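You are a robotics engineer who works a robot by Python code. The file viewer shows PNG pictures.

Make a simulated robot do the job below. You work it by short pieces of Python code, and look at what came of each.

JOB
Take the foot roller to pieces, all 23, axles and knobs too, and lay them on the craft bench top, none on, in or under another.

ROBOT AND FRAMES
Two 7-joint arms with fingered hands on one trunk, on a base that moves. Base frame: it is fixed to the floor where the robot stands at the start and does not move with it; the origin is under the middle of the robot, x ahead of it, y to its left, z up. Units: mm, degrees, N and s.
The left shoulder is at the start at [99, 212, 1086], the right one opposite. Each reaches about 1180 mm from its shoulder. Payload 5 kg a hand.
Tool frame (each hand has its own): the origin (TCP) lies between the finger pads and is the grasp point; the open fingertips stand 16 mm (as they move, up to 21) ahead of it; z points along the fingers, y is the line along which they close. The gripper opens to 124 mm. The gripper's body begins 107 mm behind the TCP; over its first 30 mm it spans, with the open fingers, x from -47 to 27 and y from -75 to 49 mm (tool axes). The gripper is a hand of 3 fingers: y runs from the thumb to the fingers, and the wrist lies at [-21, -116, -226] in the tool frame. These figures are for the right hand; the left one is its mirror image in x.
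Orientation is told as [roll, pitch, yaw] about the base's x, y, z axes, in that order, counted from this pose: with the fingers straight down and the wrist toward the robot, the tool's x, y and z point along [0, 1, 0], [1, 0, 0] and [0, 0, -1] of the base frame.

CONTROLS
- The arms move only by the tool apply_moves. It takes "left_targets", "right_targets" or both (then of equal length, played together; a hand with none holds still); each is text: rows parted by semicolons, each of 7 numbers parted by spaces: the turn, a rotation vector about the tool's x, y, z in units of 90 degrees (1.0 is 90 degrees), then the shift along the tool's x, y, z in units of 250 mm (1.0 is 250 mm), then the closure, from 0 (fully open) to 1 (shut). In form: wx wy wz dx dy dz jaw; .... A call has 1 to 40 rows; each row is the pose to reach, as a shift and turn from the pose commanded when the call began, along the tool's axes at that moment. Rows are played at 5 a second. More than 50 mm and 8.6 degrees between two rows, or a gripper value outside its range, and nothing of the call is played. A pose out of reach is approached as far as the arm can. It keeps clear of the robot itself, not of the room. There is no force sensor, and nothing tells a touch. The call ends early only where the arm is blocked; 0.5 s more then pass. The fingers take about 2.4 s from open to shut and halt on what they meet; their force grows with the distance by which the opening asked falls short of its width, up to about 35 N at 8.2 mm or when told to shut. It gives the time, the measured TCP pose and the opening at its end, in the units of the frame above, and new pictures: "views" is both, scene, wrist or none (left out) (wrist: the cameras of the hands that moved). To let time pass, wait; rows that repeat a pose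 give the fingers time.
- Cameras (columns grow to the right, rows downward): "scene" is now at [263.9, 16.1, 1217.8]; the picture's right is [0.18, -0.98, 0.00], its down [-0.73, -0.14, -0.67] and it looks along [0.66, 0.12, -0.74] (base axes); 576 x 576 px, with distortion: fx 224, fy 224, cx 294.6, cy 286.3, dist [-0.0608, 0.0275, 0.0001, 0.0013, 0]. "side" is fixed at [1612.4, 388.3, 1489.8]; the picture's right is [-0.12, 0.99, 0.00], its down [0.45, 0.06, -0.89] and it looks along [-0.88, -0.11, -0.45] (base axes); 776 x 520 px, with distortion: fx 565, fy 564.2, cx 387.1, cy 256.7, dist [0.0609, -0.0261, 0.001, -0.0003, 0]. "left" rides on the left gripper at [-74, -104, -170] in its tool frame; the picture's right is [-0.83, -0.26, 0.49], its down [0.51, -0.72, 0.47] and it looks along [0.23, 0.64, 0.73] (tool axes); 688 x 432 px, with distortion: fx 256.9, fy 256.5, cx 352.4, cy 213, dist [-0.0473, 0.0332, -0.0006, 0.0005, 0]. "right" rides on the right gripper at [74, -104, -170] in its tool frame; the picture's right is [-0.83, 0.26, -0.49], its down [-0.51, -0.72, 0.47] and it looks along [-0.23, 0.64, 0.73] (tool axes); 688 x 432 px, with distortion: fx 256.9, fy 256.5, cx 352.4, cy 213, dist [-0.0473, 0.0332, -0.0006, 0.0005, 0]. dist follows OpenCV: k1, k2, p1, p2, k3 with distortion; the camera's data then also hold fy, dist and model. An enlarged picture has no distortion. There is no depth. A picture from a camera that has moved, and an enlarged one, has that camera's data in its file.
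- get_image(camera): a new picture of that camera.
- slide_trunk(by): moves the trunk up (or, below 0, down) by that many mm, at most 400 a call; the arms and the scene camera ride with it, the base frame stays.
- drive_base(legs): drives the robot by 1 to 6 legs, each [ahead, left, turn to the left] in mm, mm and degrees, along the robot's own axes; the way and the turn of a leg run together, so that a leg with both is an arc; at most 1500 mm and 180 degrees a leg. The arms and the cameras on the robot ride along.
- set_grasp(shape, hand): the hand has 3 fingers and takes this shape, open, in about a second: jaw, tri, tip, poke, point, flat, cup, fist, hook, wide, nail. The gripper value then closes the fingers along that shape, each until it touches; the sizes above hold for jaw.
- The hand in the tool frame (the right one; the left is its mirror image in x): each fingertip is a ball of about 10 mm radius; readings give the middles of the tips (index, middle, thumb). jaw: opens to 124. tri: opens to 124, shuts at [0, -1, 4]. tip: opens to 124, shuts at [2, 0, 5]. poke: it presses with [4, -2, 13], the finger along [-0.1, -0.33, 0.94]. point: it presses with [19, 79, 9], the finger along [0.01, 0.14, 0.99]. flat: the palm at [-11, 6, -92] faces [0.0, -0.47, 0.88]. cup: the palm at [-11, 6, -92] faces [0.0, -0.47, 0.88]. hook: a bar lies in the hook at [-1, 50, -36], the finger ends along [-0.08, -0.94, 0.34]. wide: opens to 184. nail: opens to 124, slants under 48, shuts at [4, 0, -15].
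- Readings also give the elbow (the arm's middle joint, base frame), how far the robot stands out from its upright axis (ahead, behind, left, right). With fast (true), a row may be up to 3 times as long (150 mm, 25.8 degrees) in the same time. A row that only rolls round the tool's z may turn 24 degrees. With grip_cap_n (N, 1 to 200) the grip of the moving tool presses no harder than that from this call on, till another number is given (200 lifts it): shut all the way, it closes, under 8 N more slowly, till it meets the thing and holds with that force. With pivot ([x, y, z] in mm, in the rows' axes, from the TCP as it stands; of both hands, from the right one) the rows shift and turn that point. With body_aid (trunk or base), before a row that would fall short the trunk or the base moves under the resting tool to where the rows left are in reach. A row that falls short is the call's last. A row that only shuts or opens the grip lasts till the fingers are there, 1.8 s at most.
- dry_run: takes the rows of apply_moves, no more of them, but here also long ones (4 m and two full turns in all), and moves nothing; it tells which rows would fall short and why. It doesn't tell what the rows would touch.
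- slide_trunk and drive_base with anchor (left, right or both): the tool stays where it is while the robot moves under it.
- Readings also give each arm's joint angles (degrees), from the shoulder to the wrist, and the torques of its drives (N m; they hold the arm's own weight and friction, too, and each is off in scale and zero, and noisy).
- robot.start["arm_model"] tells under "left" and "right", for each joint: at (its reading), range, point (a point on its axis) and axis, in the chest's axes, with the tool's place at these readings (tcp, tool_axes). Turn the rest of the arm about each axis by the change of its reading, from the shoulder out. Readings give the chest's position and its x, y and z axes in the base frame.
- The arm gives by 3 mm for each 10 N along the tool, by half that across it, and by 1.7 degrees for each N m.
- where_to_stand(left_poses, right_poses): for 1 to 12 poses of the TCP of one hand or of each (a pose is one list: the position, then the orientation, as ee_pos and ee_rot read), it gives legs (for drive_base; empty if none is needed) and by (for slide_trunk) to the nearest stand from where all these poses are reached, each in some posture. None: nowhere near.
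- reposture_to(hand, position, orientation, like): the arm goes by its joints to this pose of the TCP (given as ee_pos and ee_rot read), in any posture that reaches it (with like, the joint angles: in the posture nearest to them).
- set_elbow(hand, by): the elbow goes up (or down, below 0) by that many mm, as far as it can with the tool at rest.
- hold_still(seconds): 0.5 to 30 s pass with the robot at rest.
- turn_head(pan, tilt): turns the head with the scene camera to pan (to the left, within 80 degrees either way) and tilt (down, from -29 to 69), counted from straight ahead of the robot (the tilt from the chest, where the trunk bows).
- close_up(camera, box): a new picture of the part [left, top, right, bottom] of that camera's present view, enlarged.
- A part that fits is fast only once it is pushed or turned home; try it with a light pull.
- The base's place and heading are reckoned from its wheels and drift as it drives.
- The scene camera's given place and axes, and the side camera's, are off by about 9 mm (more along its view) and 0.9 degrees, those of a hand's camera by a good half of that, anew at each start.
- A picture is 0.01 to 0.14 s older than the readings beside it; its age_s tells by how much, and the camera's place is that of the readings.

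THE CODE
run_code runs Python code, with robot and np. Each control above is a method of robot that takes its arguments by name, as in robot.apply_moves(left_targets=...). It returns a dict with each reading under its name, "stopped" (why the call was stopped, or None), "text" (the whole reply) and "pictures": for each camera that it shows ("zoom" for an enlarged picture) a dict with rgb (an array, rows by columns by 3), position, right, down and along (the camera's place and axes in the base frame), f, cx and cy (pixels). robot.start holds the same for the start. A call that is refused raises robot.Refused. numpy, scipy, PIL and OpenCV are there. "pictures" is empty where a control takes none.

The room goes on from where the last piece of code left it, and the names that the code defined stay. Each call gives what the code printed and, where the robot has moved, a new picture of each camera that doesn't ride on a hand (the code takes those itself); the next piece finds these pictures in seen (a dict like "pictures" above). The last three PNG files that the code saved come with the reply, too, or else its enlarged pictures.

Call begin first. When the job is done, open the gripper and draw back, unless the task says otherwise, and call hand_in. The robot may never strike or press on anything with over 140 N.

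Request:
begin()

```text
The code runs in /workdir/runs/start0.
time: 0.0
left_ee_pos: [707.2, 388.5, 1231.7]
left_ee_rot: [0.0, 0.0, 0.0]
left_finger_gap: 123.9
left_shape: jaw
left_fingertips: [[-9.3, 70.8, 4.3], [16.0, 71.1, 5.2], [0.2, -72.6, 2.3]]
left_joint angles: [122.3, 53.1, -32.1, 99.8, 68.9, -115.2, 29.8]
left_joint torques: [41.4, 1.74, 8.72, 2.44, -0.35, 0.91, 0.59]
left_elbow: [403.2, 583.3, 1097.0]
right_ee_pos: [696.5, -207.6, 1214.7]
right_ee_rot: [0.0, 0.1, 0.0]
right_finger_gap: 123.6
right_shape: jaw
right_fingertips: [[9.8, 70.2, 4.3], [-16.5, 71.1, 5.0], [0.3, -71.4, 2.4]]
right_joint angles: [130.2, 44.1, -46.7, 108.2, -107.7, 113.9, -128.7]
right_joint torques: [35.03, -1.02, 11.47, -1.47, -0.65, -1.11, 0.12]
right_elbow: [458.2, -525.3, 1136.0]
trunk travel left (down, up): [-275.0, 288.0]
robot x, y, heading: [1.0, 0.4, -0.1]
stands out: [803.0, 297.0, 678.0, 622.0]
chest position: [83.0, -0.5, 1097.8]
chest axes: [[0.8074, 0.0, -0.59], [0.0, 1.0, 0.0], [0.59, 0.0, 0.8074]]
head pan, tilt: [10.6, 47.9]
at 0 s; pictures: scene, side
```

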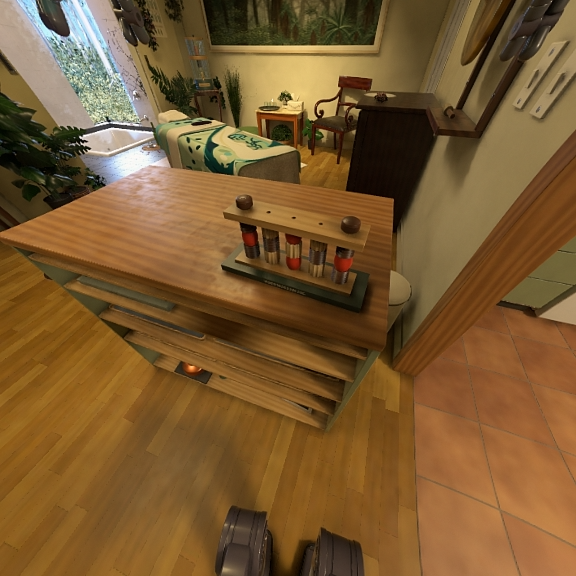

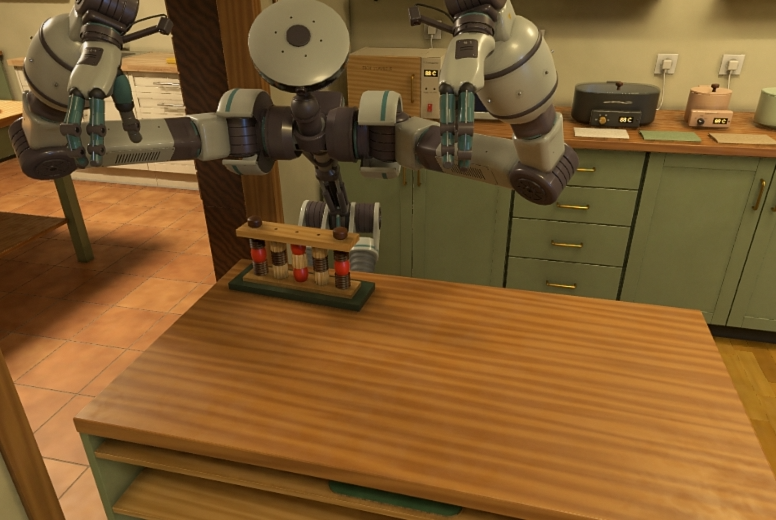

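```python
from PIL import Image
import cv2, json, time
def sv(p,name):
    Image.fromarray(p['rgb']).save(name)
r=robot.close_up(camera='scene', box=[210,175,385,325])
z1=r['pictures']['zoom']; sv(z1,'z1.png'); print(r['text'])
r=robot.close_up(camera='side', box=[220,200,390,320])
z2=r['pictures']['zoom']; sv(z2,'z2.png'); print(r['text'])
print({k:v for k,v in z1.items() if k!='rgb'})
print(robot.start.keys())
print(robot.start['arm_model'])
```

```text
3.22 times; it has an f, cx and cy of its own
4.33 times; it has an f, cx and cy of its own
{'position': array([ 263.9,   16.1, 1217.8]), 'right': array([ 0.184 , -0.9829,  0.    ]), 'down': array([-0.7291, -0.1365, -0.6707]), 'along': array([ 0.6592,  0.1234, -0.7417]), 'f': 722.0, 'cx': 278.9, 'cy': 408.1, 'age_s': 0.04}
dict_keys(['stopped', 'text', 'time', 'left_ee_pos', 'left_ee_rot', 'left_finger_gap', 'left_shape', 'left_fingertips', 'left_joint angles', 'left_joint torques', 'left_elbow', 'right_ee_pos', 'right_ee_rot', 'right_finger_gap', 'right_shape', 'right_fingertips', 'right_joint angles', 'right_joint torques', 'right_elbow', 'trunk travel left (down, up)', 'robot x, y, heading', 'stands out', 'chest position', 'chest axes', 'head pan, tilt', 'pictures', 'arm_model'])
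{'left': {'at': [122.33, 53.07, -32.07, 99.78, 68.89, -115.17, 29.8], 'range': [[-66.0, 170.0], [-23.0, 147.0], [-147.0, 147.0], [2.0, 144.0], [-164.0, 164.0], [-115.0, 115.0], [-172.0, 172.0]], 'point': [[20.0, 127.9, 0.0], [20.0, 211.7, 0.0], [92.9, 326.4, 46.1], [259.5, 582.7, 187.6], [251.6, 545.4, 328.3], [197.7, 410.2, 591.0], [250.3, 410.2, 575.1]], 'axis': [[0.0, -1.0, 0.0], [-0.5347, 0.0, 0.845], [-0.5078, -0.7993, -0.3213], [0.8563, -0.5092, -0.0865], [0.1794, 0.4502, -0.8747], [-0.1435, -0.8676, -0.476], [-0.9572, -0.0006, 0.2896]], 'slides': [False, False, False, False, False, False, False], 'tcp': [424.3, 389.0, 477.3], 'tool_axes': [[-0.0005, 1.0, 0.0003], [0.8073, 0.0002, 0.5901], [0.5901, 0.0006, -0.8073]]}, 'right': {'at': [130.16, 44.13, -46.73, 108.2, -107.72, 113.94, -128.66], 'range': [[-66.0, 170.0], [-23.0, 147.0], [-147.0, 147.0], [2.0, 144.0], [-164.0, 164.0], [-115.0, 115.0], [-172.0, 172.0]], 'point': [[20.0, -128.0, 0.0], [20.0, -211.7, 0.0], [98.7, -311.7, 66.4], [280.5, -526.1, 252.0], [267.1, -443.1, 371.1], [200.1, -228.7, 570.4], [252.7, -228.7, 554.5]], 'axis': [[0.0, -1.0, 0.0], [0.6449, 0.0, -0.7643], [0.5486, -0.6963, 0.4628], [-0.8343, -0.492, 0.2488], [-0.2231, 0.7139, 0.6637], [-0.2262, 0.6244, -0.7476], [0.9572, 0.0, -0.2896]], 'slides': [False, False, False, False, False, False, False], 'tcp': [426.6, -207.4, 456.7], 'tool_axes': [[-0.0001, 1.0, -0.0004], [0.8073, 0.0003, 0.5902], [0.5902, -0.0002, -0.8073]]}}
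at 0 s; pictures: z1.png, z2.png
```

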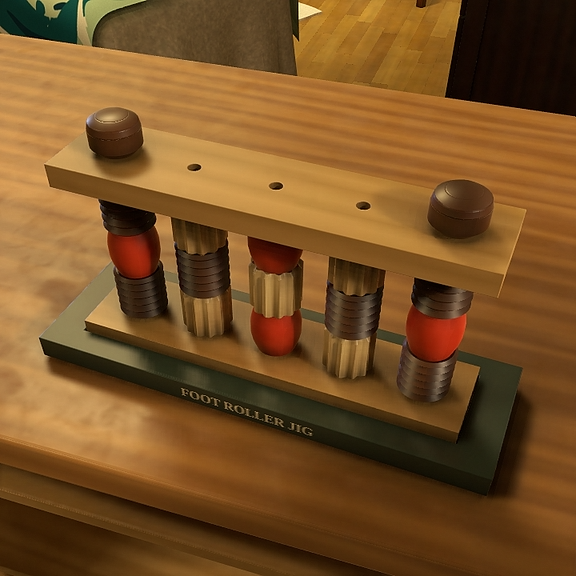

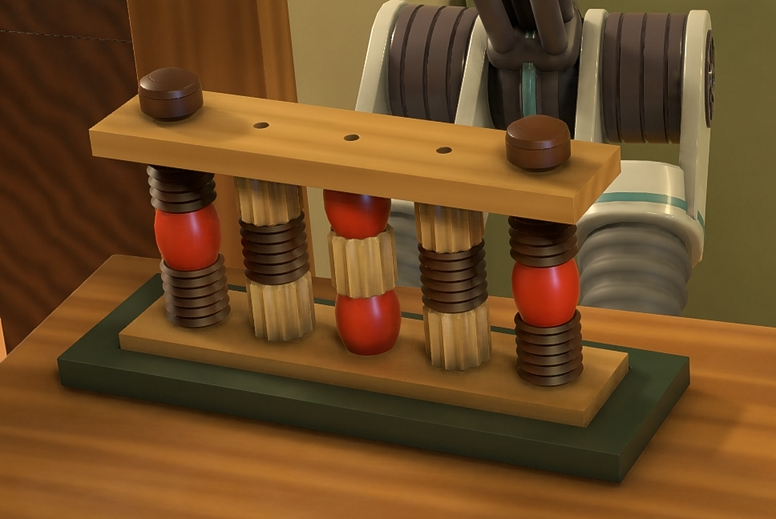

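```python
np.set_printoptions(precision=1, suppress=True, linewidth=150)
from scipy.spatial.transform import Rotation as Rot
def ray(p,uv):
    u,v=uv
    if 'dist' in p and p.get('dist') is not None:
        K=np.array([[p['f'],0,p['cx']],[0,p.get('fy',p['f']),p['cy']],[0,0,1.]])
        xy=cv2.undistortPointsIter(np.array([[[u,v]]],float),K,np.array(p['dist'],float),None,None,(cv2.TERM_CRITERIA_COUNT|cv2.TERM_CRITERIA_EPS,50,1e-9))[0,0]
    else:
        xy=[(u-p['cx'])/p['f'],(v-p['cy'])/p['f']]
    d=np.array(p['right'])*xy[0]+np.array(p['down'])*xy[1]+np.array(p['along'])
    return np.array(p['position'],float), d/np.linalg.norm(d)
def proj(p,X):
    X=np.atleast_2d(np.array(X,float))-np.array(p['position'])
    x=X@np.array(p['right']); y=X@np.array(p['down']); z=X@np.array(p['along'])
    x=x/z;y=y/z
    if 'dist' in p and p.get('dist') is not None:
        k1,k2,p1,p2,k3=p['dist']; r2=x*x+y*y; s=1+k1*r2+k2*r2*r2+k3*r2**3
        x,y=x*s+2*p1*x*y+p2*(r2+2*x*x), y*s+p1*(r2+2*y*y)+2*p2*x*y
    return np.stack([p['f']*x+p['cx'],p.get('fy',p['f'])*y+p['cy']],1)
def tri(obs):
    A=np.zeros((3,3));b=np.zeros(3);R=[]
    for p,uv in obs:
        o,d=ray(p,uv);M=np.eye(3)-np.outer(d,d);A+=M;b+=M@o;R.append((o,M))
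    X=np.linalg.solve(A,b)
    return X,[round(float(np.linalg.norm(M@(X-o))),1) for o,M in R]
def onz(p,uv,z):
    o,d=ray(p,uv); return o+d*(z-o[2])/d[2]
print({k:v for k,v in z2.items() if k!='rgb'})
print({k:v for k,v in robot.start['pictures']['scene'].items() if k!='rgb'})
for n,a,b in [('h1',(194,167),(444,150)),('h2',(276,185),(351,137)),('h3',(363,205),(261,125)),('kL',(113,117),(538,123)),('kR',(462,192),(169,76)),
 ('top nearL',(45,164),(620,146)),('top nearR',(503,275),(140,90)),('top farR',(526,209),(89,129)),
 ('jig nearL',(39,339),(690,357)),('jig farR',(522,367),(58,358)),('low nearL',(84,319),(629,352)),('low farR',(480,367),(119,333))]:
    print(n,*tri([(z1,a),(z2,b)]))
S=robot.start['pictures']
for n,a,b in [('tbl nearL',(0,234),(703,311)),('tbl farR',(393,198),(75,419)),('tbl nearR',(386,335),(241,259))]:
    print(n,*tri([(S['scene'],a),(S['side'],b)]))
```

```text
{'position': array([1612.4,  388.3, 1489.8]), 'right': array([-0.1,  1. ,  0. ]), 'down': array([ 0.5,  0.1, -0.9]), 'along': array([-0.9, -0.1, -0.5]), 'f': 2444.1, 'cx': 741.1, 'cy': 245.4, 'age_s': 0.098}
{'position': array([ 263.9,   16.1, 1217.8]), 'right': array([ 0.2, -1. ,  0. ]), 'down': array([-0.7, -0.1, -0.7]), 'along': array([ 0.7,  0.1, -0.7]), 'f': 224.0, 'cx': 294.6, 'cy': 286.3, 'fy': 224.0, 'dist': array([-0.1,  0. ,  0. ,  0. ,  0. ]), 'model': 'radial', 'age_s': 0.04}
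h1 [ 607.7  126.5 1015.8] [0.6, 0.6]
h2 [ 598.5   79.7 1015.6] [0.6, 0.6]
h3 [ 589.1   33.1 1014.9] [0.4, 0.4]
kL [ 616.   172.5 1035.6] [0.1, 0.1]
kR [ 579.2  -13.3 1033.4] [0.4, 0.4]
top nearL [ 594.7  206.5 1016.5] [0.3, 0.3]
top nearR [ 549.8  -38.5 1011.4] [2.4, 2.4]
top farR [ 601.4  -47.7 1014.1] [0.3, 0.3]
jig nearL [579.8 235.5 897.3] [0.3, 0.3]
jig farR [613.6 -74.7 894.7] [0.9, 0.9]
low nearL [594.4 207.9 906.5] [0.2, 0.2]
low farR [600.  -47.1 903. ] [0.6, 0.6]
tbl nearL [602.  877.7 885.7] [6.6, 6.6]
tbl farR [1006.8 -167.9  875.2] [4.5, 4.5]
tbl nearR [479.6 -98.9 882.5] [2.5, 2.5]
at 0 s; pictures: none, as the robot has not moved
```

```python
R0=np.array([[0,1,0],[1,0,0],[0,0,-1.]])
def Rm(rpy): return Rot.from_euler('xyz',rpy,degrees=True).as_matrix()@R0
def rpy_of(R): return Rot.from_matrix(R@R0.T).as_euler('xyz',degrees=True)
ST={'last':robot.start}
JAW={'left':0.0,'right':0.0}
def upd(r):
    if 'left_ee_pos' in r: ST['last']=r
    return r
def pose(h):
    r=ST['last']; return np.array(r[h+'_ee_pos'],float), Rm(r[h+'_ee_rot'])
def rows_for(h,wps,step=30.,astep=7.,base=None):
    # wps: list of (pos, rpy or R or None, jaw or None[, step])
    p0,Rb=base if base is not None else pose(h)
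    pc,Rc,jc=p0.copy(),Rb.copy(),JAW[h]
    rows=[]
    for w in wps:
        p=pc if w[0] is None else np.array(w[0],float)
        R=Rc if w[1] is None else (np.array(w[1]) if np.ndim(w[1])==2 else Rm(w[1]))
        j=jc if (len(w)<3 or w[2] is None) else w[2]
        st=w[3] if len(w)>3 else step
        rv=Rot.from_matrix(Rc.T@R).as_rotvec()
        n=max(1,int(np.ceil(max(np.linalg.norm(p-pc)/st,np.degrees(np.linalg.norm(rv))/astep)-1e-6)))
        for i in range(1,n+1):
            t=i/n
            pi=pc+(p-pc)*t; Ri=Rc@Rot.from_rotvec(rv*t).as_matrix()
            w_=Rot.from_matrix(Rb.T@Ri).as_rotvec()/(np.pi/2); d=Rb.T@(pi-p0)/250
            rows.append(list(w_)+list(d)+[j])
        pc,Rc,jc=p,R,j
    return rows,(pc,Rc,jc)
def txt(rows): return '; '.join(' '.join('%.5f'%v for v in r) for r in rows)
def dry(h,wps):
    rows,_=rows_for(h,wps,step=1e3,astep=90)
    return robot.dry_run(**{h+'_targets':txt(rows)})['text']
print(dry('left',[([616,172,1100],[0,0,-11.3]),([616,172,1025],None),([598,80,920],None),([598,80,1100],None),([700,400,1100],None),([700,400,895],None),([900,400,895],None),([900,650,895],None),([680,650,895],None)]))
print(dry('right',[([579,-13,1100],[0,0,-11.3]),([579,-13,1025],None),([579,-13,920],None),([598,80,920],None),([598,80,1100],None),([750,0,1100],None),([750,0,895],None),([900,0,895],None),([900,200,895],None)]))
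a=robot.get_image(camera='left'); b=robot.get_image(camera='right')
sv(a['pictures']['left'],'l.png'); sv(b['pictures']['right'],'r.png')
```

```text
every row is in reach
left fingertips at the last pose, as now bent (base frame): [[748.0, 628.0, 893.0], [752.0, 652.0, 892.0], [609.0, 665.0, 895.0]]
every row is in reach
right fingertips at the last pose, as now bent (base frame): [[972.0, 195.0, 892.0], [967.0, 171.0, 891.0], [830.0, 214.0, 894.0]]
at 0 s; pictures: scene, side, l.png, r.png
```

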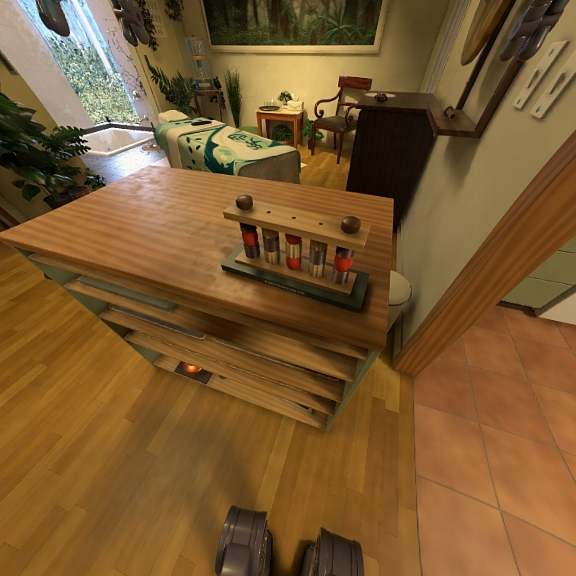

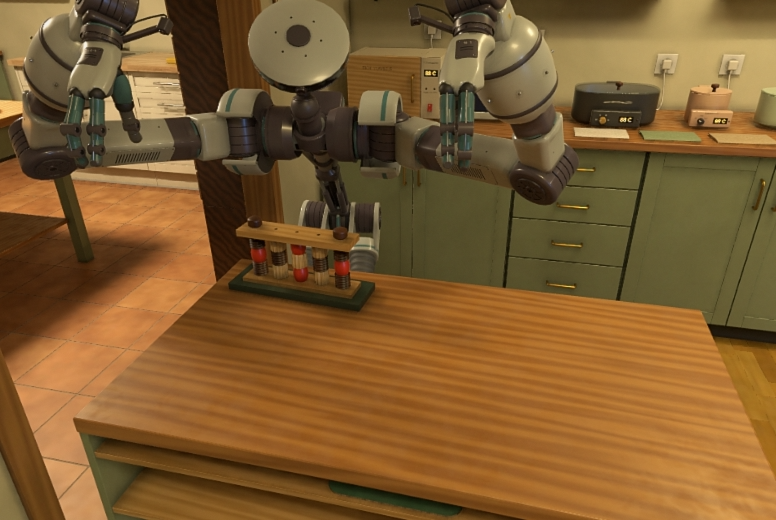

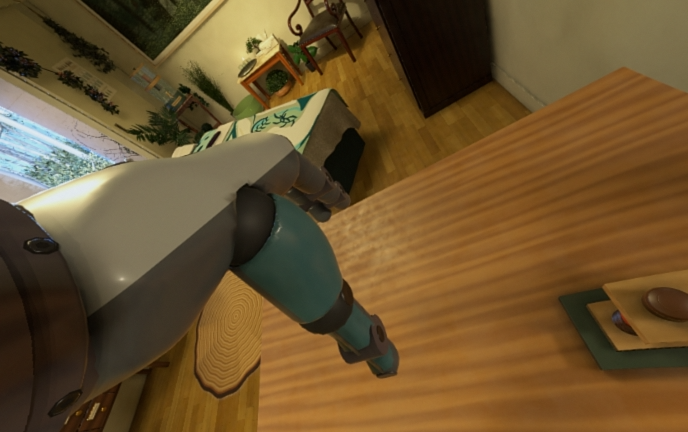

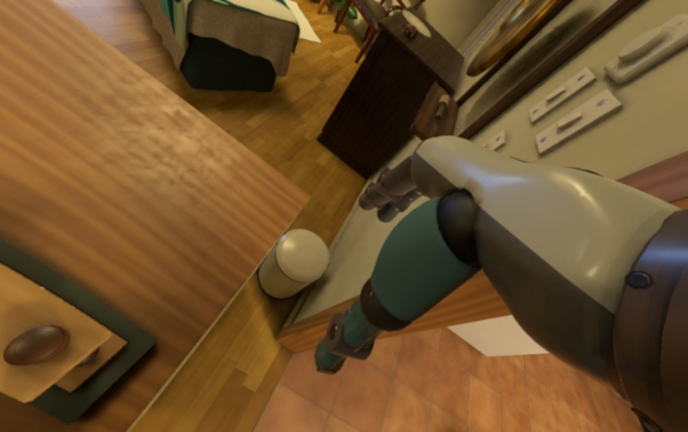

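```python
CMD={h:pose(h) for h in ('left','right')}
LOG=[]
def go(h,wps,step=35.,astep=7.,views='none',cap=None,quiet=False,**kw):
    rows,(pc,Rc,jc)=rows_for(h,wps,step,astep,base=CMD[h])
    assert len(rows)<=40,len(rows)
    if cap is not None: kw['grip_cap_n']=cap
    r=upd(robot.apply_moves(**{h+'_targets':txt(rows)},views=views,**kw))
    CMD[h]=(pc,Rc); JAW[h]=jc
    p,R=pose(h)
    LOG.append((r['time'],h,pc,p,r[h+'_finger_gap'],r[h+'_joint torques']))
    if r['stopped']:
        print('STOPPED',r['stopped']); print(r['text']); CMD[h]=(p,R)
        raise RuntimeError('stopped')
    if not quiet: print('t%.0f'%r['time'],h,'pos',p,'err',p-pc,'rot',np.array(r[h+'_ee_rot']),'gap',r[h+'_finger_gap'])
    return r
def img(cam,name=None):
    p=robot.get_image(camera=cam)['pictures'][cam]
    if name: sv(p,name)
    return p
def zoom(cam,box,name=None):
    p=robot.close_up(camera=cam,box=[int(round(b)) for b in box])['pictures']['zoom']
    if name: sv(p,name)
    return p
SIZE={'left':(688,432),'right':(688,432),'scene':(576,576),'side':(776,520)}
def zat(cam,X,k=4,name=None):
    p=img(cam); u,v=proj(p,X)[0]; W,H=SIZE[cam]; w,hh=W/k/2,H/k/2
    u=np.clip(u,w,W-w); v=np.clip(v,hh,H-hh)
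    return zoom(cam,[u-w,v-hh,u+w,v+hh],name)
print(onz(S['scene'],(400,368),0),onz(S['scene'],(415,375),0))
r=go('left',[([620,230,1150],[0,0,-11.3])])
print(r['text'])
A1=img('left','l.png')
A1z=zat('left',[607,130,1000],2.5,'lz.png')
```

```text
[ 849.9 -472.4    0. ] [ 823.3 -549.8    0. ]
t2 left pos [ 619.2  232.3 1152.4] err [-0.8  2.3  2.4] rot [  0.1   0.1 -11.4] gap 124.0
time: 1.9
left_ee_pos: [619.2, 232.3, 1152.4]
left_ee_rot: [0.1, 0.1, -11.4]
left_finger_gap: 124.0
left_shape: jaw
left_fingertips: [[-9.3, 70.8, 4.3], [16.0, 71.1, 5.2], [0.2, -72.6, 2.3]]
left_joint angles: [125.2, 57.4, -46.0, 122.3, 83.1, -103.7, 47.4]
left_joint torques: [35.78, 1.09, 9.94, -4.79, -0.75, 0.78, 0.51]
left_elbow: [381.2, 599.0, 1107.2]
right_ee_pos: [696.5, -207.3, 1214.8]
right_ee_rot: [0.0, 0.1, 0.0]
right_finger_gap: 123.6
right_shape: jaw
right_fingertips: [[9.8, 70.2, 4.3], [-16.6, 72.5, 4.9], [0.3, -71.4, 2.4]]
right_joint angles: [130.0, 44.2, -46.8, 108.3, -107.8, 113.9, -128.6]
right_joint torques: [35.55, -1.26, 12.02, -1.68, -0.63, -1.04, 0.18]
right_elbow: [460.0, -525.1, 1136.4]
left joints allow a turn about the tool's z of: [160.0, -60.0]
trunk travel left (down, up): [-275.0, 288.0]
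robot x, y, heading: [1.0, 0.4, -0.1]
stands out: [792.0, 297.0, 695.0, 622.0]
chest position: [82.6, 0.0, 1100.5]
chest axes: [[0.808, -0.0001, -0.5892], [-0.0001, 1.0, -0.0002], [0.5892, 0.0002, 0.808]]
head pan, tilt: [10.6, 47.9]
at 2 s; pictures: scene, side, l.png, lz.png
```

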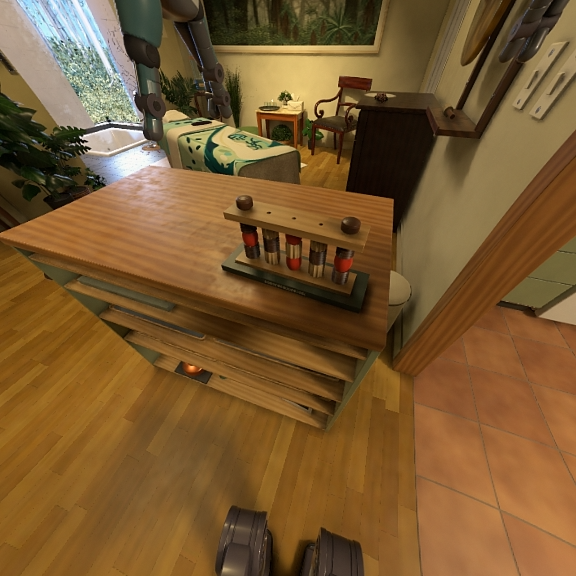

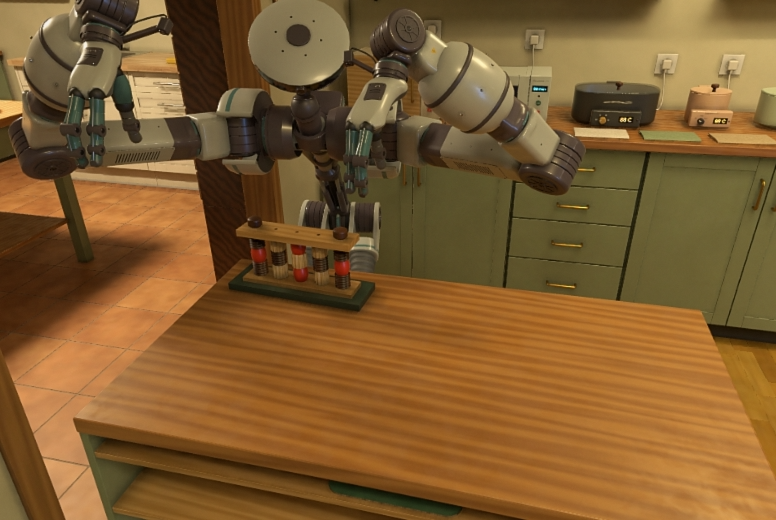

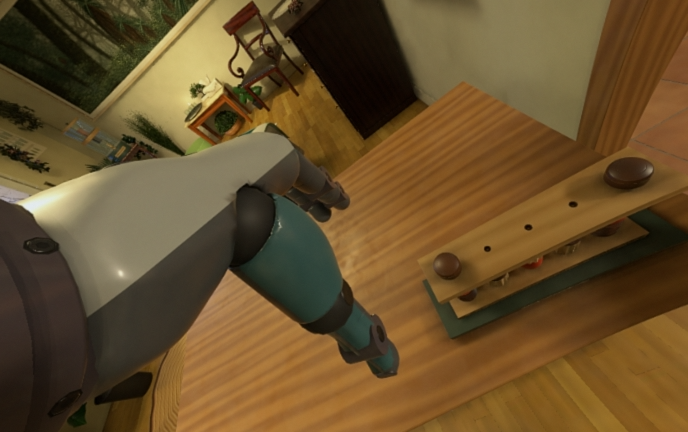

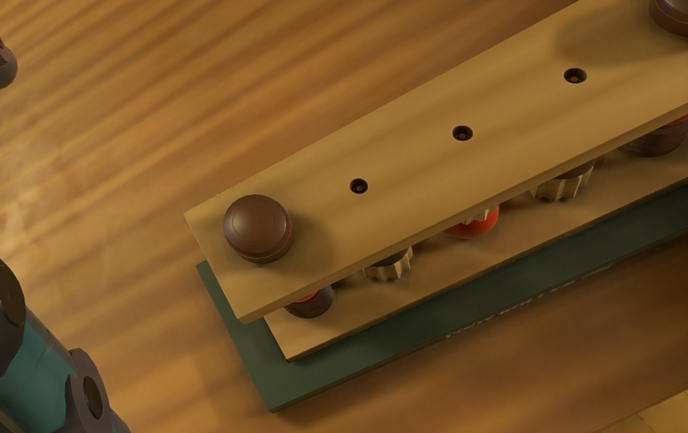

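```python
VIEWS=[]
def snap(name):
    r=upd(robot.hold_still(seconds=0.5))
    p=img('left',name); VIEWS.append((p,pose('left')))
    print(name,pose('left')[0],pose('left')[0]-CMD['left'][0], r['left_ee_rot']); return p
snap('v0.png')
go('left',[([680,200,1090],[0,0,-11.3])]); snap('v1.png')
go('left',[([600,250,1080],[0,0,-35])]); snap('v2.png')
go('left',[([700,150,1100],[0,0,20])]); snap('v3.png')
```

```text
v0.png [ 619.1  232.2 1152.3] [-0.9  2.2  2.3] [0.1, 0.2, -11.5]
t4 left pos [ 680.7  200.1 1091. ] err [0.7 0.1 1. ] rot [  0.1   0.3 -11.5] gap 124.0
v1.png [ 680.4  200.4 1091.2] [0.4 0.4 1.2] [0.1, 0.2, -11.4]
t5 left pos [ 599.2  249.9 1082.9] err [-0.8 -0.1  2.9] rot [  0.2   0.  -34.8] gap 124.0
v2.png [ 598.9  250.1 1083.2] [-1.1  0.1  3.2] [0.1, 0.1, -34.8]
t9 left pos [ 702.3  148.4 1100.9] err [ 2.3 -1.6  0.9] rot [ 0.1 -0.2 20. ] gap 124.0
v3.png [ 702.   148.3 1101.1] [ 2.  -1.7  1.1] [0.1, -0.2, 20.0]
at 9 s; pictures: scene, side, v1.png, v2.png, v3.png
```

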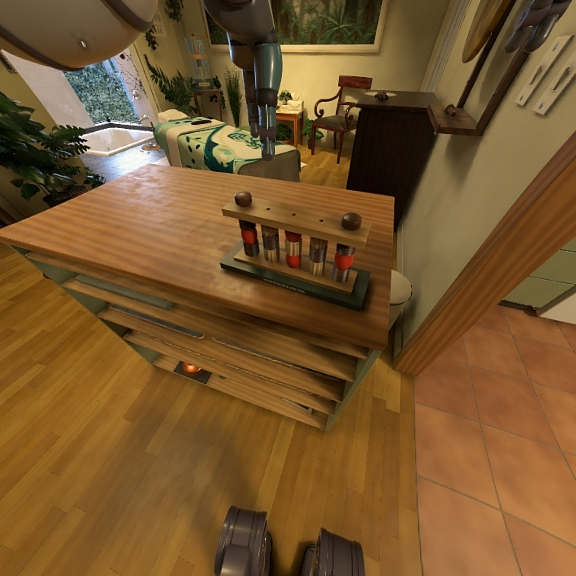

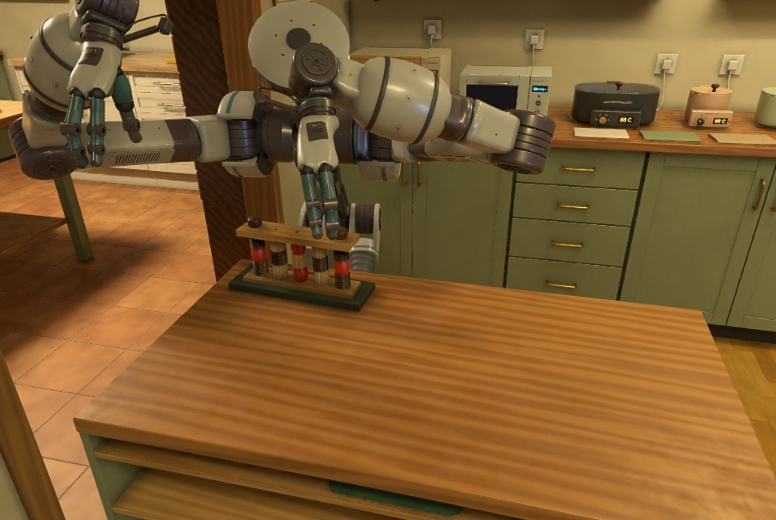

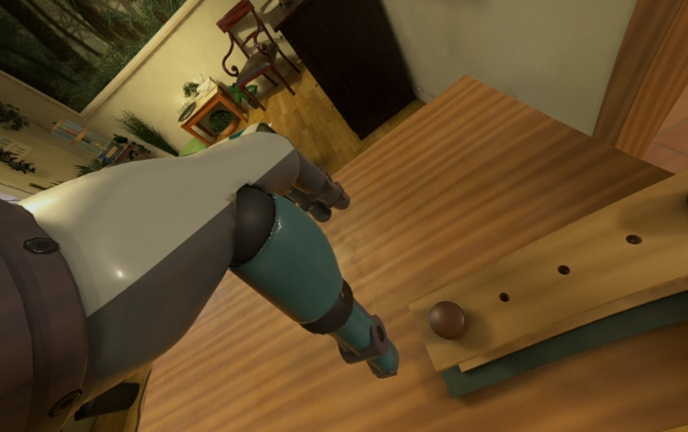

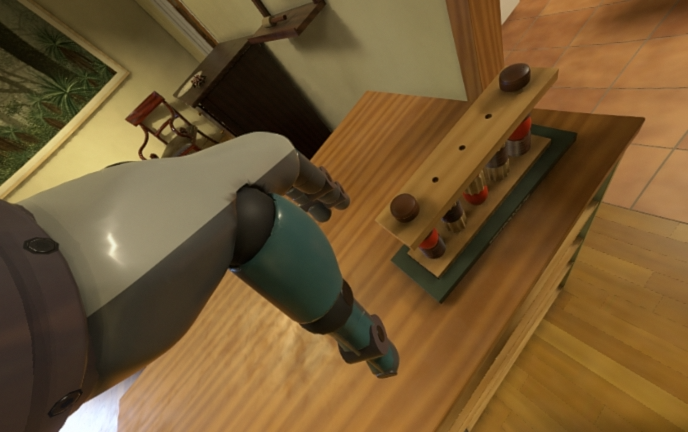

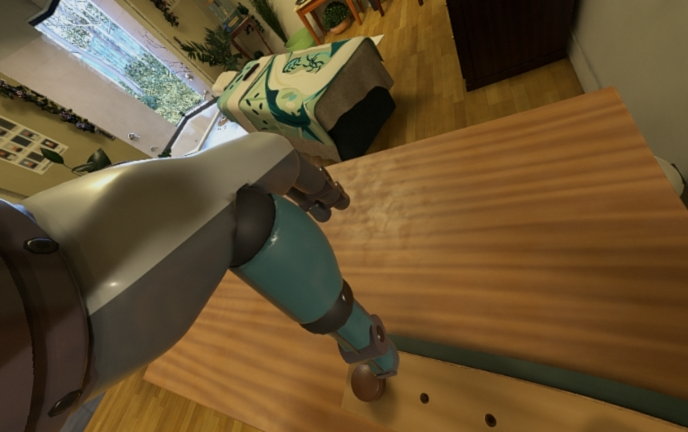

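```python
go('left',[([620,140,1110],[0,0,-11.3])]); snap('v4.png')
go('left',[([560,150,1110],[0,-20,-11.3])]); snap('v5.png')
go('left',[([640,220,1100],[-20,-10,-11.3])]); snap('v6.png')
go('left',[([660,200,1100],[0,0,-55])]); snap('v7.png')
go('left',[([580,100,1110],[10,0,15])]); snap('v8.png')
H0=np.array([[607.7,126.5,1015.8],[598.5,79.7,1015.6],[589.1,33.1,1014.9]])
tiles=[]
for p,_ in VIEWS:
    im=p['rgb'].copy()
    for u,v in proj(p,H0): cv2.circle(im,(int(u),int(v)),2,(0,255,0),-1)
    tiles.append(im)
Image.fromarray(np.vstack([np.hstack(tiles[i:i+3]) for i in (0,3,6)])).save('m.png')
```

```text
t11 left pos [ 620.1  139.4 1112. ] err [ 0.1 -0.6  2. ] rot [  0.   -0.5 -11.4] gap 124.0
v4.png [ 620.5  139.7 1112.2] [ 0.5 -0.3  2.2] [0.0, -0.2, -11.4]
t12 left pos [ 563.2  149.5 1111.2] err [ 3.2 -0.5  1.2] rot [ -0.1 -19.2 -11.2] gap 124.1
v5.png [ 565.2  150.8 1111.6] [5.2 0.8 1.6] [-0.1, -18.9, -11.2]
t15 left pos [ 641.7  221.4 1099.5] err [ 1.7  1.4 -0.5] rot [-20.   -9.  -11.2] gap 124.1
v6.png [ 641.6  221.4 1099.5] [ 1.6  1.4 -0.5] [-20.0, -9.0, -11.2]
t17 left pos [ 663.2  199.  1100.7] err [ 3.2 -1.   0.7] rot [ -0.8   1.  -54.9] gap 124.1
v7.png [ 663.1  198.9 1100.6] [ 3.1 -1.1  0.6] [-0.8, 0.9, -54.9]
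t20 left pos [ 583.    98.8 1111. ] err [ 3.  -1.2  1. ] rot [10.6  0.7 14.8] gap 124.1
v8.png [ 582.8   98.7 1111.3] [ 2.8 -1.3  1.3] [10.7, 0.8, 14.8]
at 21 s; pictures: scene, side, v6.png, v7.png, v8.png
```

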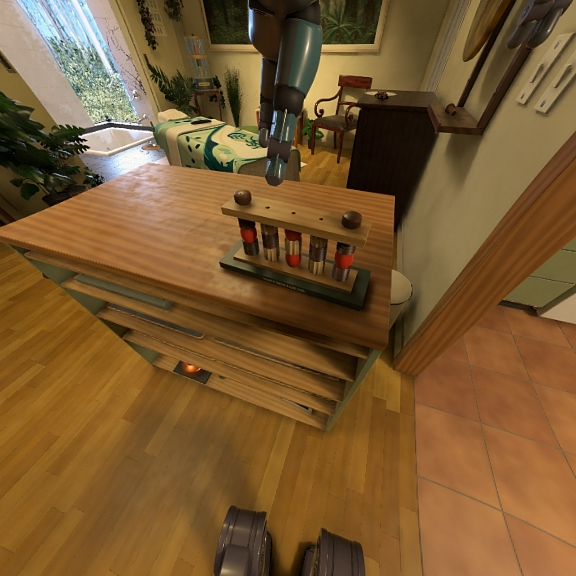

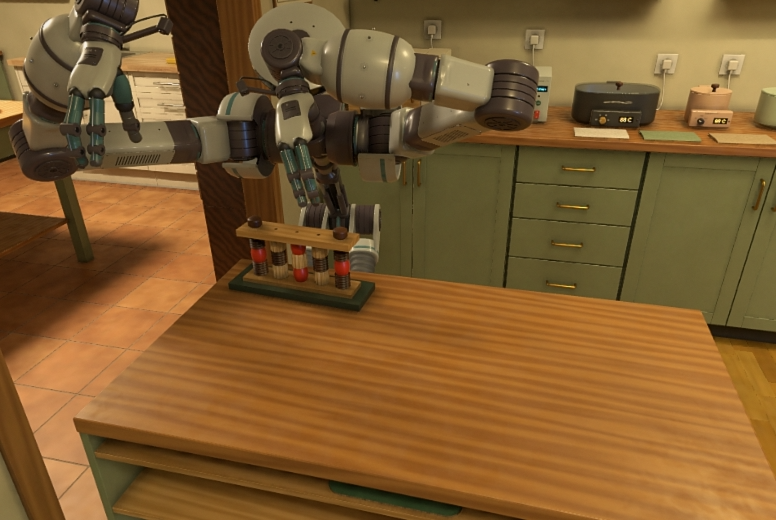

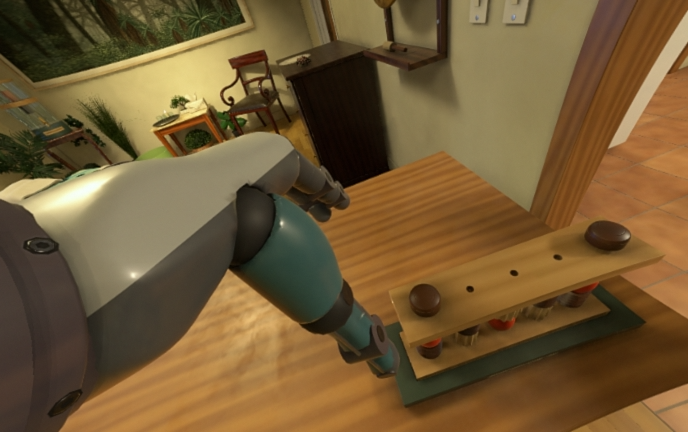

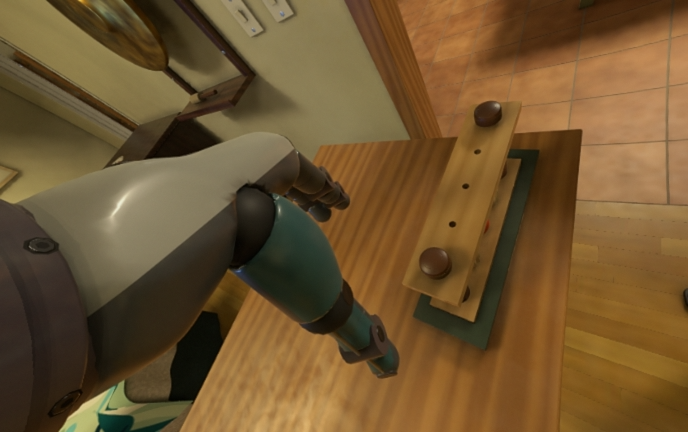

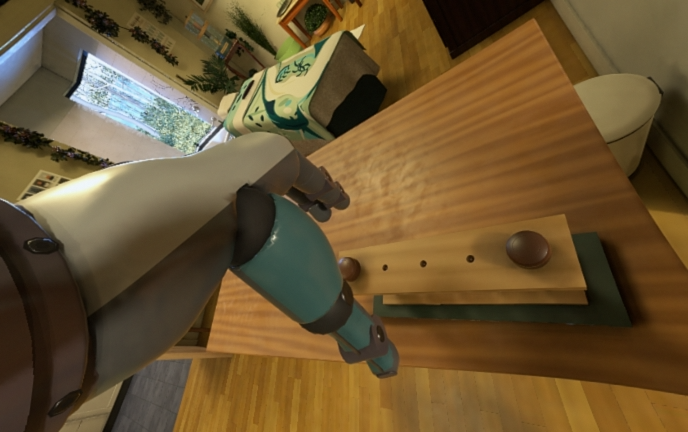

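```python
from scipy.optimize import least_squares
from scipy import ndimage as ndi
def blob(p,uv,rad=16):
    g=p['rgb'].astype(float)[...,0]; u,v=int(round(uv[0])),int(round(uv[1]))
    if u<rad or v<rad or u>=g.shape[1]-rad or v>=g.shape[0]-rad: return None
    s=g[v-rad:v+rad+1,u-rad:u+rad+1]; med=np.median(s)
    lab,n=ndi.label(s<med*0.68); best=None
    for i in range(1,n+1):
        m=ndi.binary_fill_holes(lab==i)
        if m.sum()<12 or m.sum()>160 or m[0].any() or m[-1].any() or m[:,0].any() or m[:,-1].any(): continue
        md=ndi.binary_dilation(m); w=np.clip((med*0.9-s)/(med*0.45),0,1); w[ndi.binary_erosion(m)]=1; w=w*md
        cy,cx=ndi.center_of_mass(w); d=np.hypot(cx-rad,cy-rad)
        if best is None or d<best[0]: best=(d,(cx-rad+u,cy-rad+v))
    return None if best is None else best[1]
OBS=[]
for i,(p,_) in enumerate(VIEWS):
    for k,uv in enumerate(proj(p,H0)):
        b=blob(p,uv)
        if b is not None: OBS.append((i,k,b))
        print(i,k,uv,None if b is None else np.array(b))
CAL=np.zeros(6)
def fix(p,cal=None):
    cal=CAL if cal is None else cal
    M=np.array([p['right'],p['down'],p['along']]).T
    q=dict(p); q['position']=np.array(p['position'])+M@cal[:3]
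    M2=M@Rot.from_rotvec(np.radians(cal[3:])).as_matrix()
    q['right'],q['down'],q['along']=M2.T
    return q
def res(x):
    cal=x[:6]; Hh=x[6:].reshape(-1,3)
    e=[ (proj(fix(VIEWS[i][0],cal),Hh[k])[0]-b)/0.5 for i,k,b in OBS]
    return np.concatenate(e+[cal[:3]/4,cal[3:]/0.4])
s=least_squares(res,np.r_[np.zeros(6),H0.ravel()])
np.set_printoptions(precision=2)
print(s.x[:6]); print(s.x[6:].reshape(-1,3)); print((s.fun[:-6]*.5).reshape(-1,2).T)
print(np.sqrt(np.diag(np.linalg.inv(s.jac.T@s.jac))))
```

```text
0 0 [481.6 253.7] [486.8 248.4]
0 1 [521.9 233.1] [527.6 227. ]
0 2 [565.5 211.5] [572.3 203.8]
1 0 [496.  303.8] [503.9 296.9]
1 1 [554.1 277.4] [563.4 269.6]
1 2 [620.9 249. ] None
2 0 [430.7 185. ] [434.9 179.3]
2 1 [457.5 153.7] [461.7 147.3]
2 2 [483.8 123.5] [487.9 115.7]
3 0 [416.1 398.6] [424.1 397.9]
3 1 [479.7 420. ] None
3 2 [567.5 453.3] None
4 0 [406.5 295.5] [413.5 291.7]
4 1 [447.9 274.9] [455.4 270.4]
4 2 [492.5 252.9] [500.7 247.1]
5 0 [402.2 279.5] [407.5 275.4]
5 1 [440.2 260.1] [445.8 255.3]
5 2 [480.9 239.6] [487.  233.5]
6 0 [461.4 293.6] [469.6 288.6]
6 1 [504.8 278.1] [513.6 272.6]
6 2 [547.3 263.5] [557.2 256.7]
7 0 [447.  230.3] [452.  223.9]
7 1 [460.5 192.5] [465.2 185.9]
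7 2 [472.9 158.5] [476.9 151.3]
8 0 [380.4 268.7] [384.7 267.3]
8 1 [417.9 265.2] [423.  263.4]
8 2 [463.8 261.2] [470.1 258.4]
[-2.47  3.8  -2.98  0.33 -0.13  1.07]
[[ 604.67  124.25 1018.45]
 [ 595.04   77.08 1017.84]
 [ 584.95   30.04 1018.17]]
[[ 0.51  0.56  0.79  0.61  0.61 -0.08 -0.18 -0.07  0.46 -0.6  -0.45 -0.24 -0.18  0.1   0.13 -0.54 -0.81 -0.62 -0.11 -0.31  0.01 -0.13  0.13 -0.04]
 [ 0.39  0.4   0.45  0.62  0.24  0.25  0.46  0.58 -0.57  0.26  0.1   0.08 -0.13 -0.22 -0.44 -0.37 -0.34 -0.27 -0.54 -0.38 -0.5   0.05 -0.15  0.04]]
[0.99 1.17 0.94 0.18 0.18 0.16 0.47 0.48 0.8  0.52 0.53 0.81 0.55 0.57 0.86]
at 21 s; pictures: none, as the robot has not moved
```

```python
CAL=s.x[:6].copy(); HH=s.x[6:].reshape(-1,3)
np.set_printoptions(precision=1)
V=[fix(p) for p,_ in VIEWS]
C0=HH.mean(0); U=(HH[0]-HH[2]); U[2]=0; U/=np.linalg.norm(U); N=np.array([U[1],-U[0],0]); YAW=np.degrees(np.arctan2(N[1],N[0])); print(C0,U,N,YAW)
def loc(X): d=np.array(X)-C0; return np.array([d@N,d@U,X[2]])
def W(n,u,z): X=C0+N*n+U*u; X[2]=z; return X
for n,o in [('tblfarR',[(0,(465,82)),(1,(466,75)),(2,(366,91)),(3,(612,87)),(6,(443,152)),(7,(320,145)),(8,(533,19))]),
 ('tblnearR',[(2,(644,118)),(7,(582,129))]),
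 ('rail farL',[(0,(418,260)),(1,(409,305)),(2,(376,221)),(6,(390,291)),(7,(403,284))]),
 ('rail nearR',[(2,(559,70)),(6,(664,255)),(7,(521,102)),(8,(585,289))]),
 ('jig nearL bottom',[(0,(452,338)),(1,(452,398)),(2,(441,303)),(6,(406,406)),(7,(487,349))]),
 ('jig farL top',[(2,(391,259)),(7,(414,315))]),
 ('knobL',[(0,(447,266)),(1,(447,320)),(2,(405,207)),(6,(425,300)),(7,(435,263))]),
 ('knobR',[(0,(629,172)),(2,(515,77)),(6,(608,235)),(7,(488,113)),(8,(528,249))]),
 ]:
    X,e=tri([(V[i],uv) for i,uv in o]); print(n,X,loc(X),e)
zoom('scene',[215,180,275,240],'k1.png'); zoom('side',[310,215,375,260],'k2.png')
```

```text
[ 594.9   77.1 1018.2] [0.2 1.  0. ] [ 1.  -0.2  0. ] -11.826657478822836
tblfarR [1001.3 -173.5  880.1] [ 449.1 -162.   880.1] [4.5, 0.4, 3.5, 1.3, 1.9, 2.6, 0.9]
tblnearR [463.2 -98.4 884.8] [ -92.9 -198.8  884.8] [0.2, 0.2]
rail farL [ 649.4  192.8 1014. ] [  29.7  124.4 1014. ] [0.8, 0.9, 0.5, 1.8, 1.4]
rail nearR [ 539.9  -38.2 1016.1] [ -30.1 -124.1 1016.1] [0.5, 0.4, 0.8, 0.5]
jig nearL bottom [578.2 232.9 893.3] [-48.3 149.1 893.3] [1.5, 2.6, 1.5, 1.0, 1.3]
jig farL top [667.3 212.8 906.5] [ 43.1 147.7 906.5] [0.1, 0.1]
knobL [ 614.4  171.2 1028.7] [  -0.2   96.1 1028.7] [0.3, 1.2, 1.2, 1.0, 1.0]
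knobR [ 574.   -17.5 1028.8] [  -1.1  -96.9 1028.8] [0.8, 0.4, 0.9, 0.8, 0.8]
at 21 s; pictures: k1.png, k2.png
```

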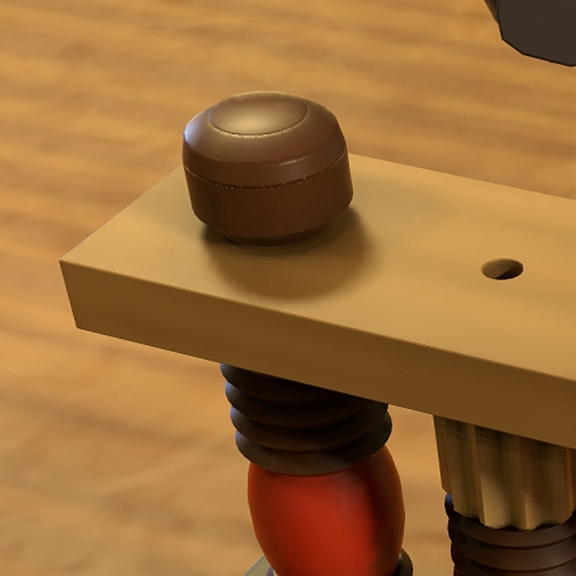

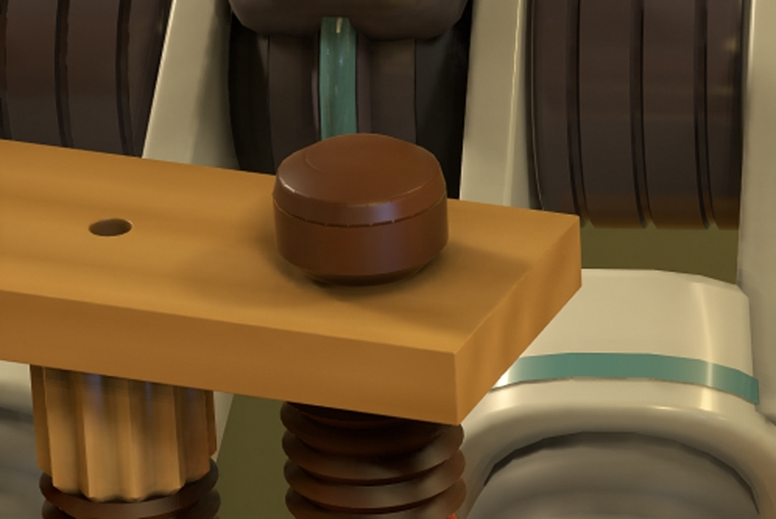

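```python
go('left',[(W(0,96,1120),[0,0,YAW])])
TAB={}
for sh in ['jaw','tri','tip']:
    r=upd(robot.set_grasp(shape=sh,hand='left')); JAW['left']=0
    TAB[sh]=[]
    for j in [0.4,0.55,0.65,0.75,0.85,0.93,1.0]:
        r=go('left',[(None,None,j),(None,None,j)],quiet=True)
        TAB[sh].append((j,r['left_finger_gap'],r['left_fingertips']))
        print(sh,j,r['left_finger_gap'],r['left_fingertips'])
        if j==0.75:
            P=pose('left')[0]
            zat('left',P,3,sh+'_w.png')
ims=[np.array(Image.open(sh+'_w.png')) for sh in TAB]
Image.fromarray(np.vstack(ims)).save('m.png')
```

```text
t22 left pos [ 617.9  171.6 1122. ] err [3.3 0.5 2. ] rot [ -0.1   1.  -12. ] gap 124.1
jaw 0.4 73.4 [[-8.1, 45.2, 4.5], [14.5, 47.3, 5.4], [0.1, -46.7, 4.2]]
jaw 0.55 54.9 [[-7.5, 36.7, 4.7], [15.0, 37.3, 5.5], [-0.3, -38.4, 3.3]]
jaw 0.65 44.0 [[-7.9, 30.5, 5.8], [16.2, 30.9, 4.8], [-0.1, -31.5, 3.3]]
jaw 0.75 30.2 [[-7.5, 24.5, 4.9], [14.7, 24.8, 5.5], [0.1, -26.6, 4.5]]
jaw 0.85 17.5 [[-8.5, 17.8, 5.0], [14.6, 18.4, 4.8], [-0.2, -17.1, 3.1]]
jaw 0.93 8.4 [[-7.9, 13.4, 3.9], [15.6, 12.0, 4.6], [-0.4, -12.7, 3.1]]
jaw 1.0 0.0 [[-7.2, 5.8, 4.4], [15.7, 2.7, 3.4], [2.1, -3.9, 2.2]]
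tri 0.4 73.7 [[-12.6, 46.6, 5.2], [11.3, 46.9, 3.8], [0.1, -47.3, 3.8]]
tri 0.55 54.8 [[-11.9, 37.1, 5.4], [12.2, 37.2, 4.7], [0.9, -37.8, 3.7]]
tri 0.65 40.6 [[-11.8, 31.5, 5.1], [11.8, 31.5, 4.7], [-0.7, -31.5, 3.8]]
tri 0.75 29.6 [[-13.0, 25.1, 4.3], [12.0, 24.8, 5.5], [-0.6, -25.9, 4.1]]
tri 0.85 18.1 [[-13.3, 19.4, 5.3], [11.6, 19.0, 4.9], [0.1, -20.2, 3.1]]
tri 0.93 6.6 [[-12.4, 14.3, 4.5], [13.2, 13.0, 4.4], [-0.6, -14.5, 4.1]]
tri 1.0 0.2 [[-15.4, 0.8, 3.4], [13.5, 3.6, 2.3], [-1.1, 3.6, 0.3]]
tip 0.4 73.4 [[0.1, 45.4, 5.0], [13.0, -4.6, -56.6], [0.3, -48.0, 3.3]]
tip 0.55 53.4 [[0.0, 38.3, 5.0], [13.0, -4.6, -56.6], [0.1, -39.1, 3.8]]
tip 0.65 42.3 [[-0.9, 30.4, 5.0], [13.2, -4.1, -55.3], [0.7, -32.0, 3.1]]
tip 0.75 27.9 [[-2.0, 24.8, 5.1], [13.0, -3.6, -57.1], [0.3, -25.9, 4.7]]
tip 0.85 19.1 [[-1.6, 17.4, 4.3], [13.0, -3.6, -57.1], [-0.2, -18.8, 3.3]]
tip 0.93 8.5 [[-2.9, 12.0, 4.9], [12.5, -4.3, -57.5], [0.0, -12.2, 3.0]]
tip 1.0 0.0 [[-2.8, 5.6, 4.9], [12.2, -4.3, -61.9], [0.8, -5.9, 3.5]]
at 53 s; pictures: scene, side, tri_w.png, tip_w.png, m.png
```

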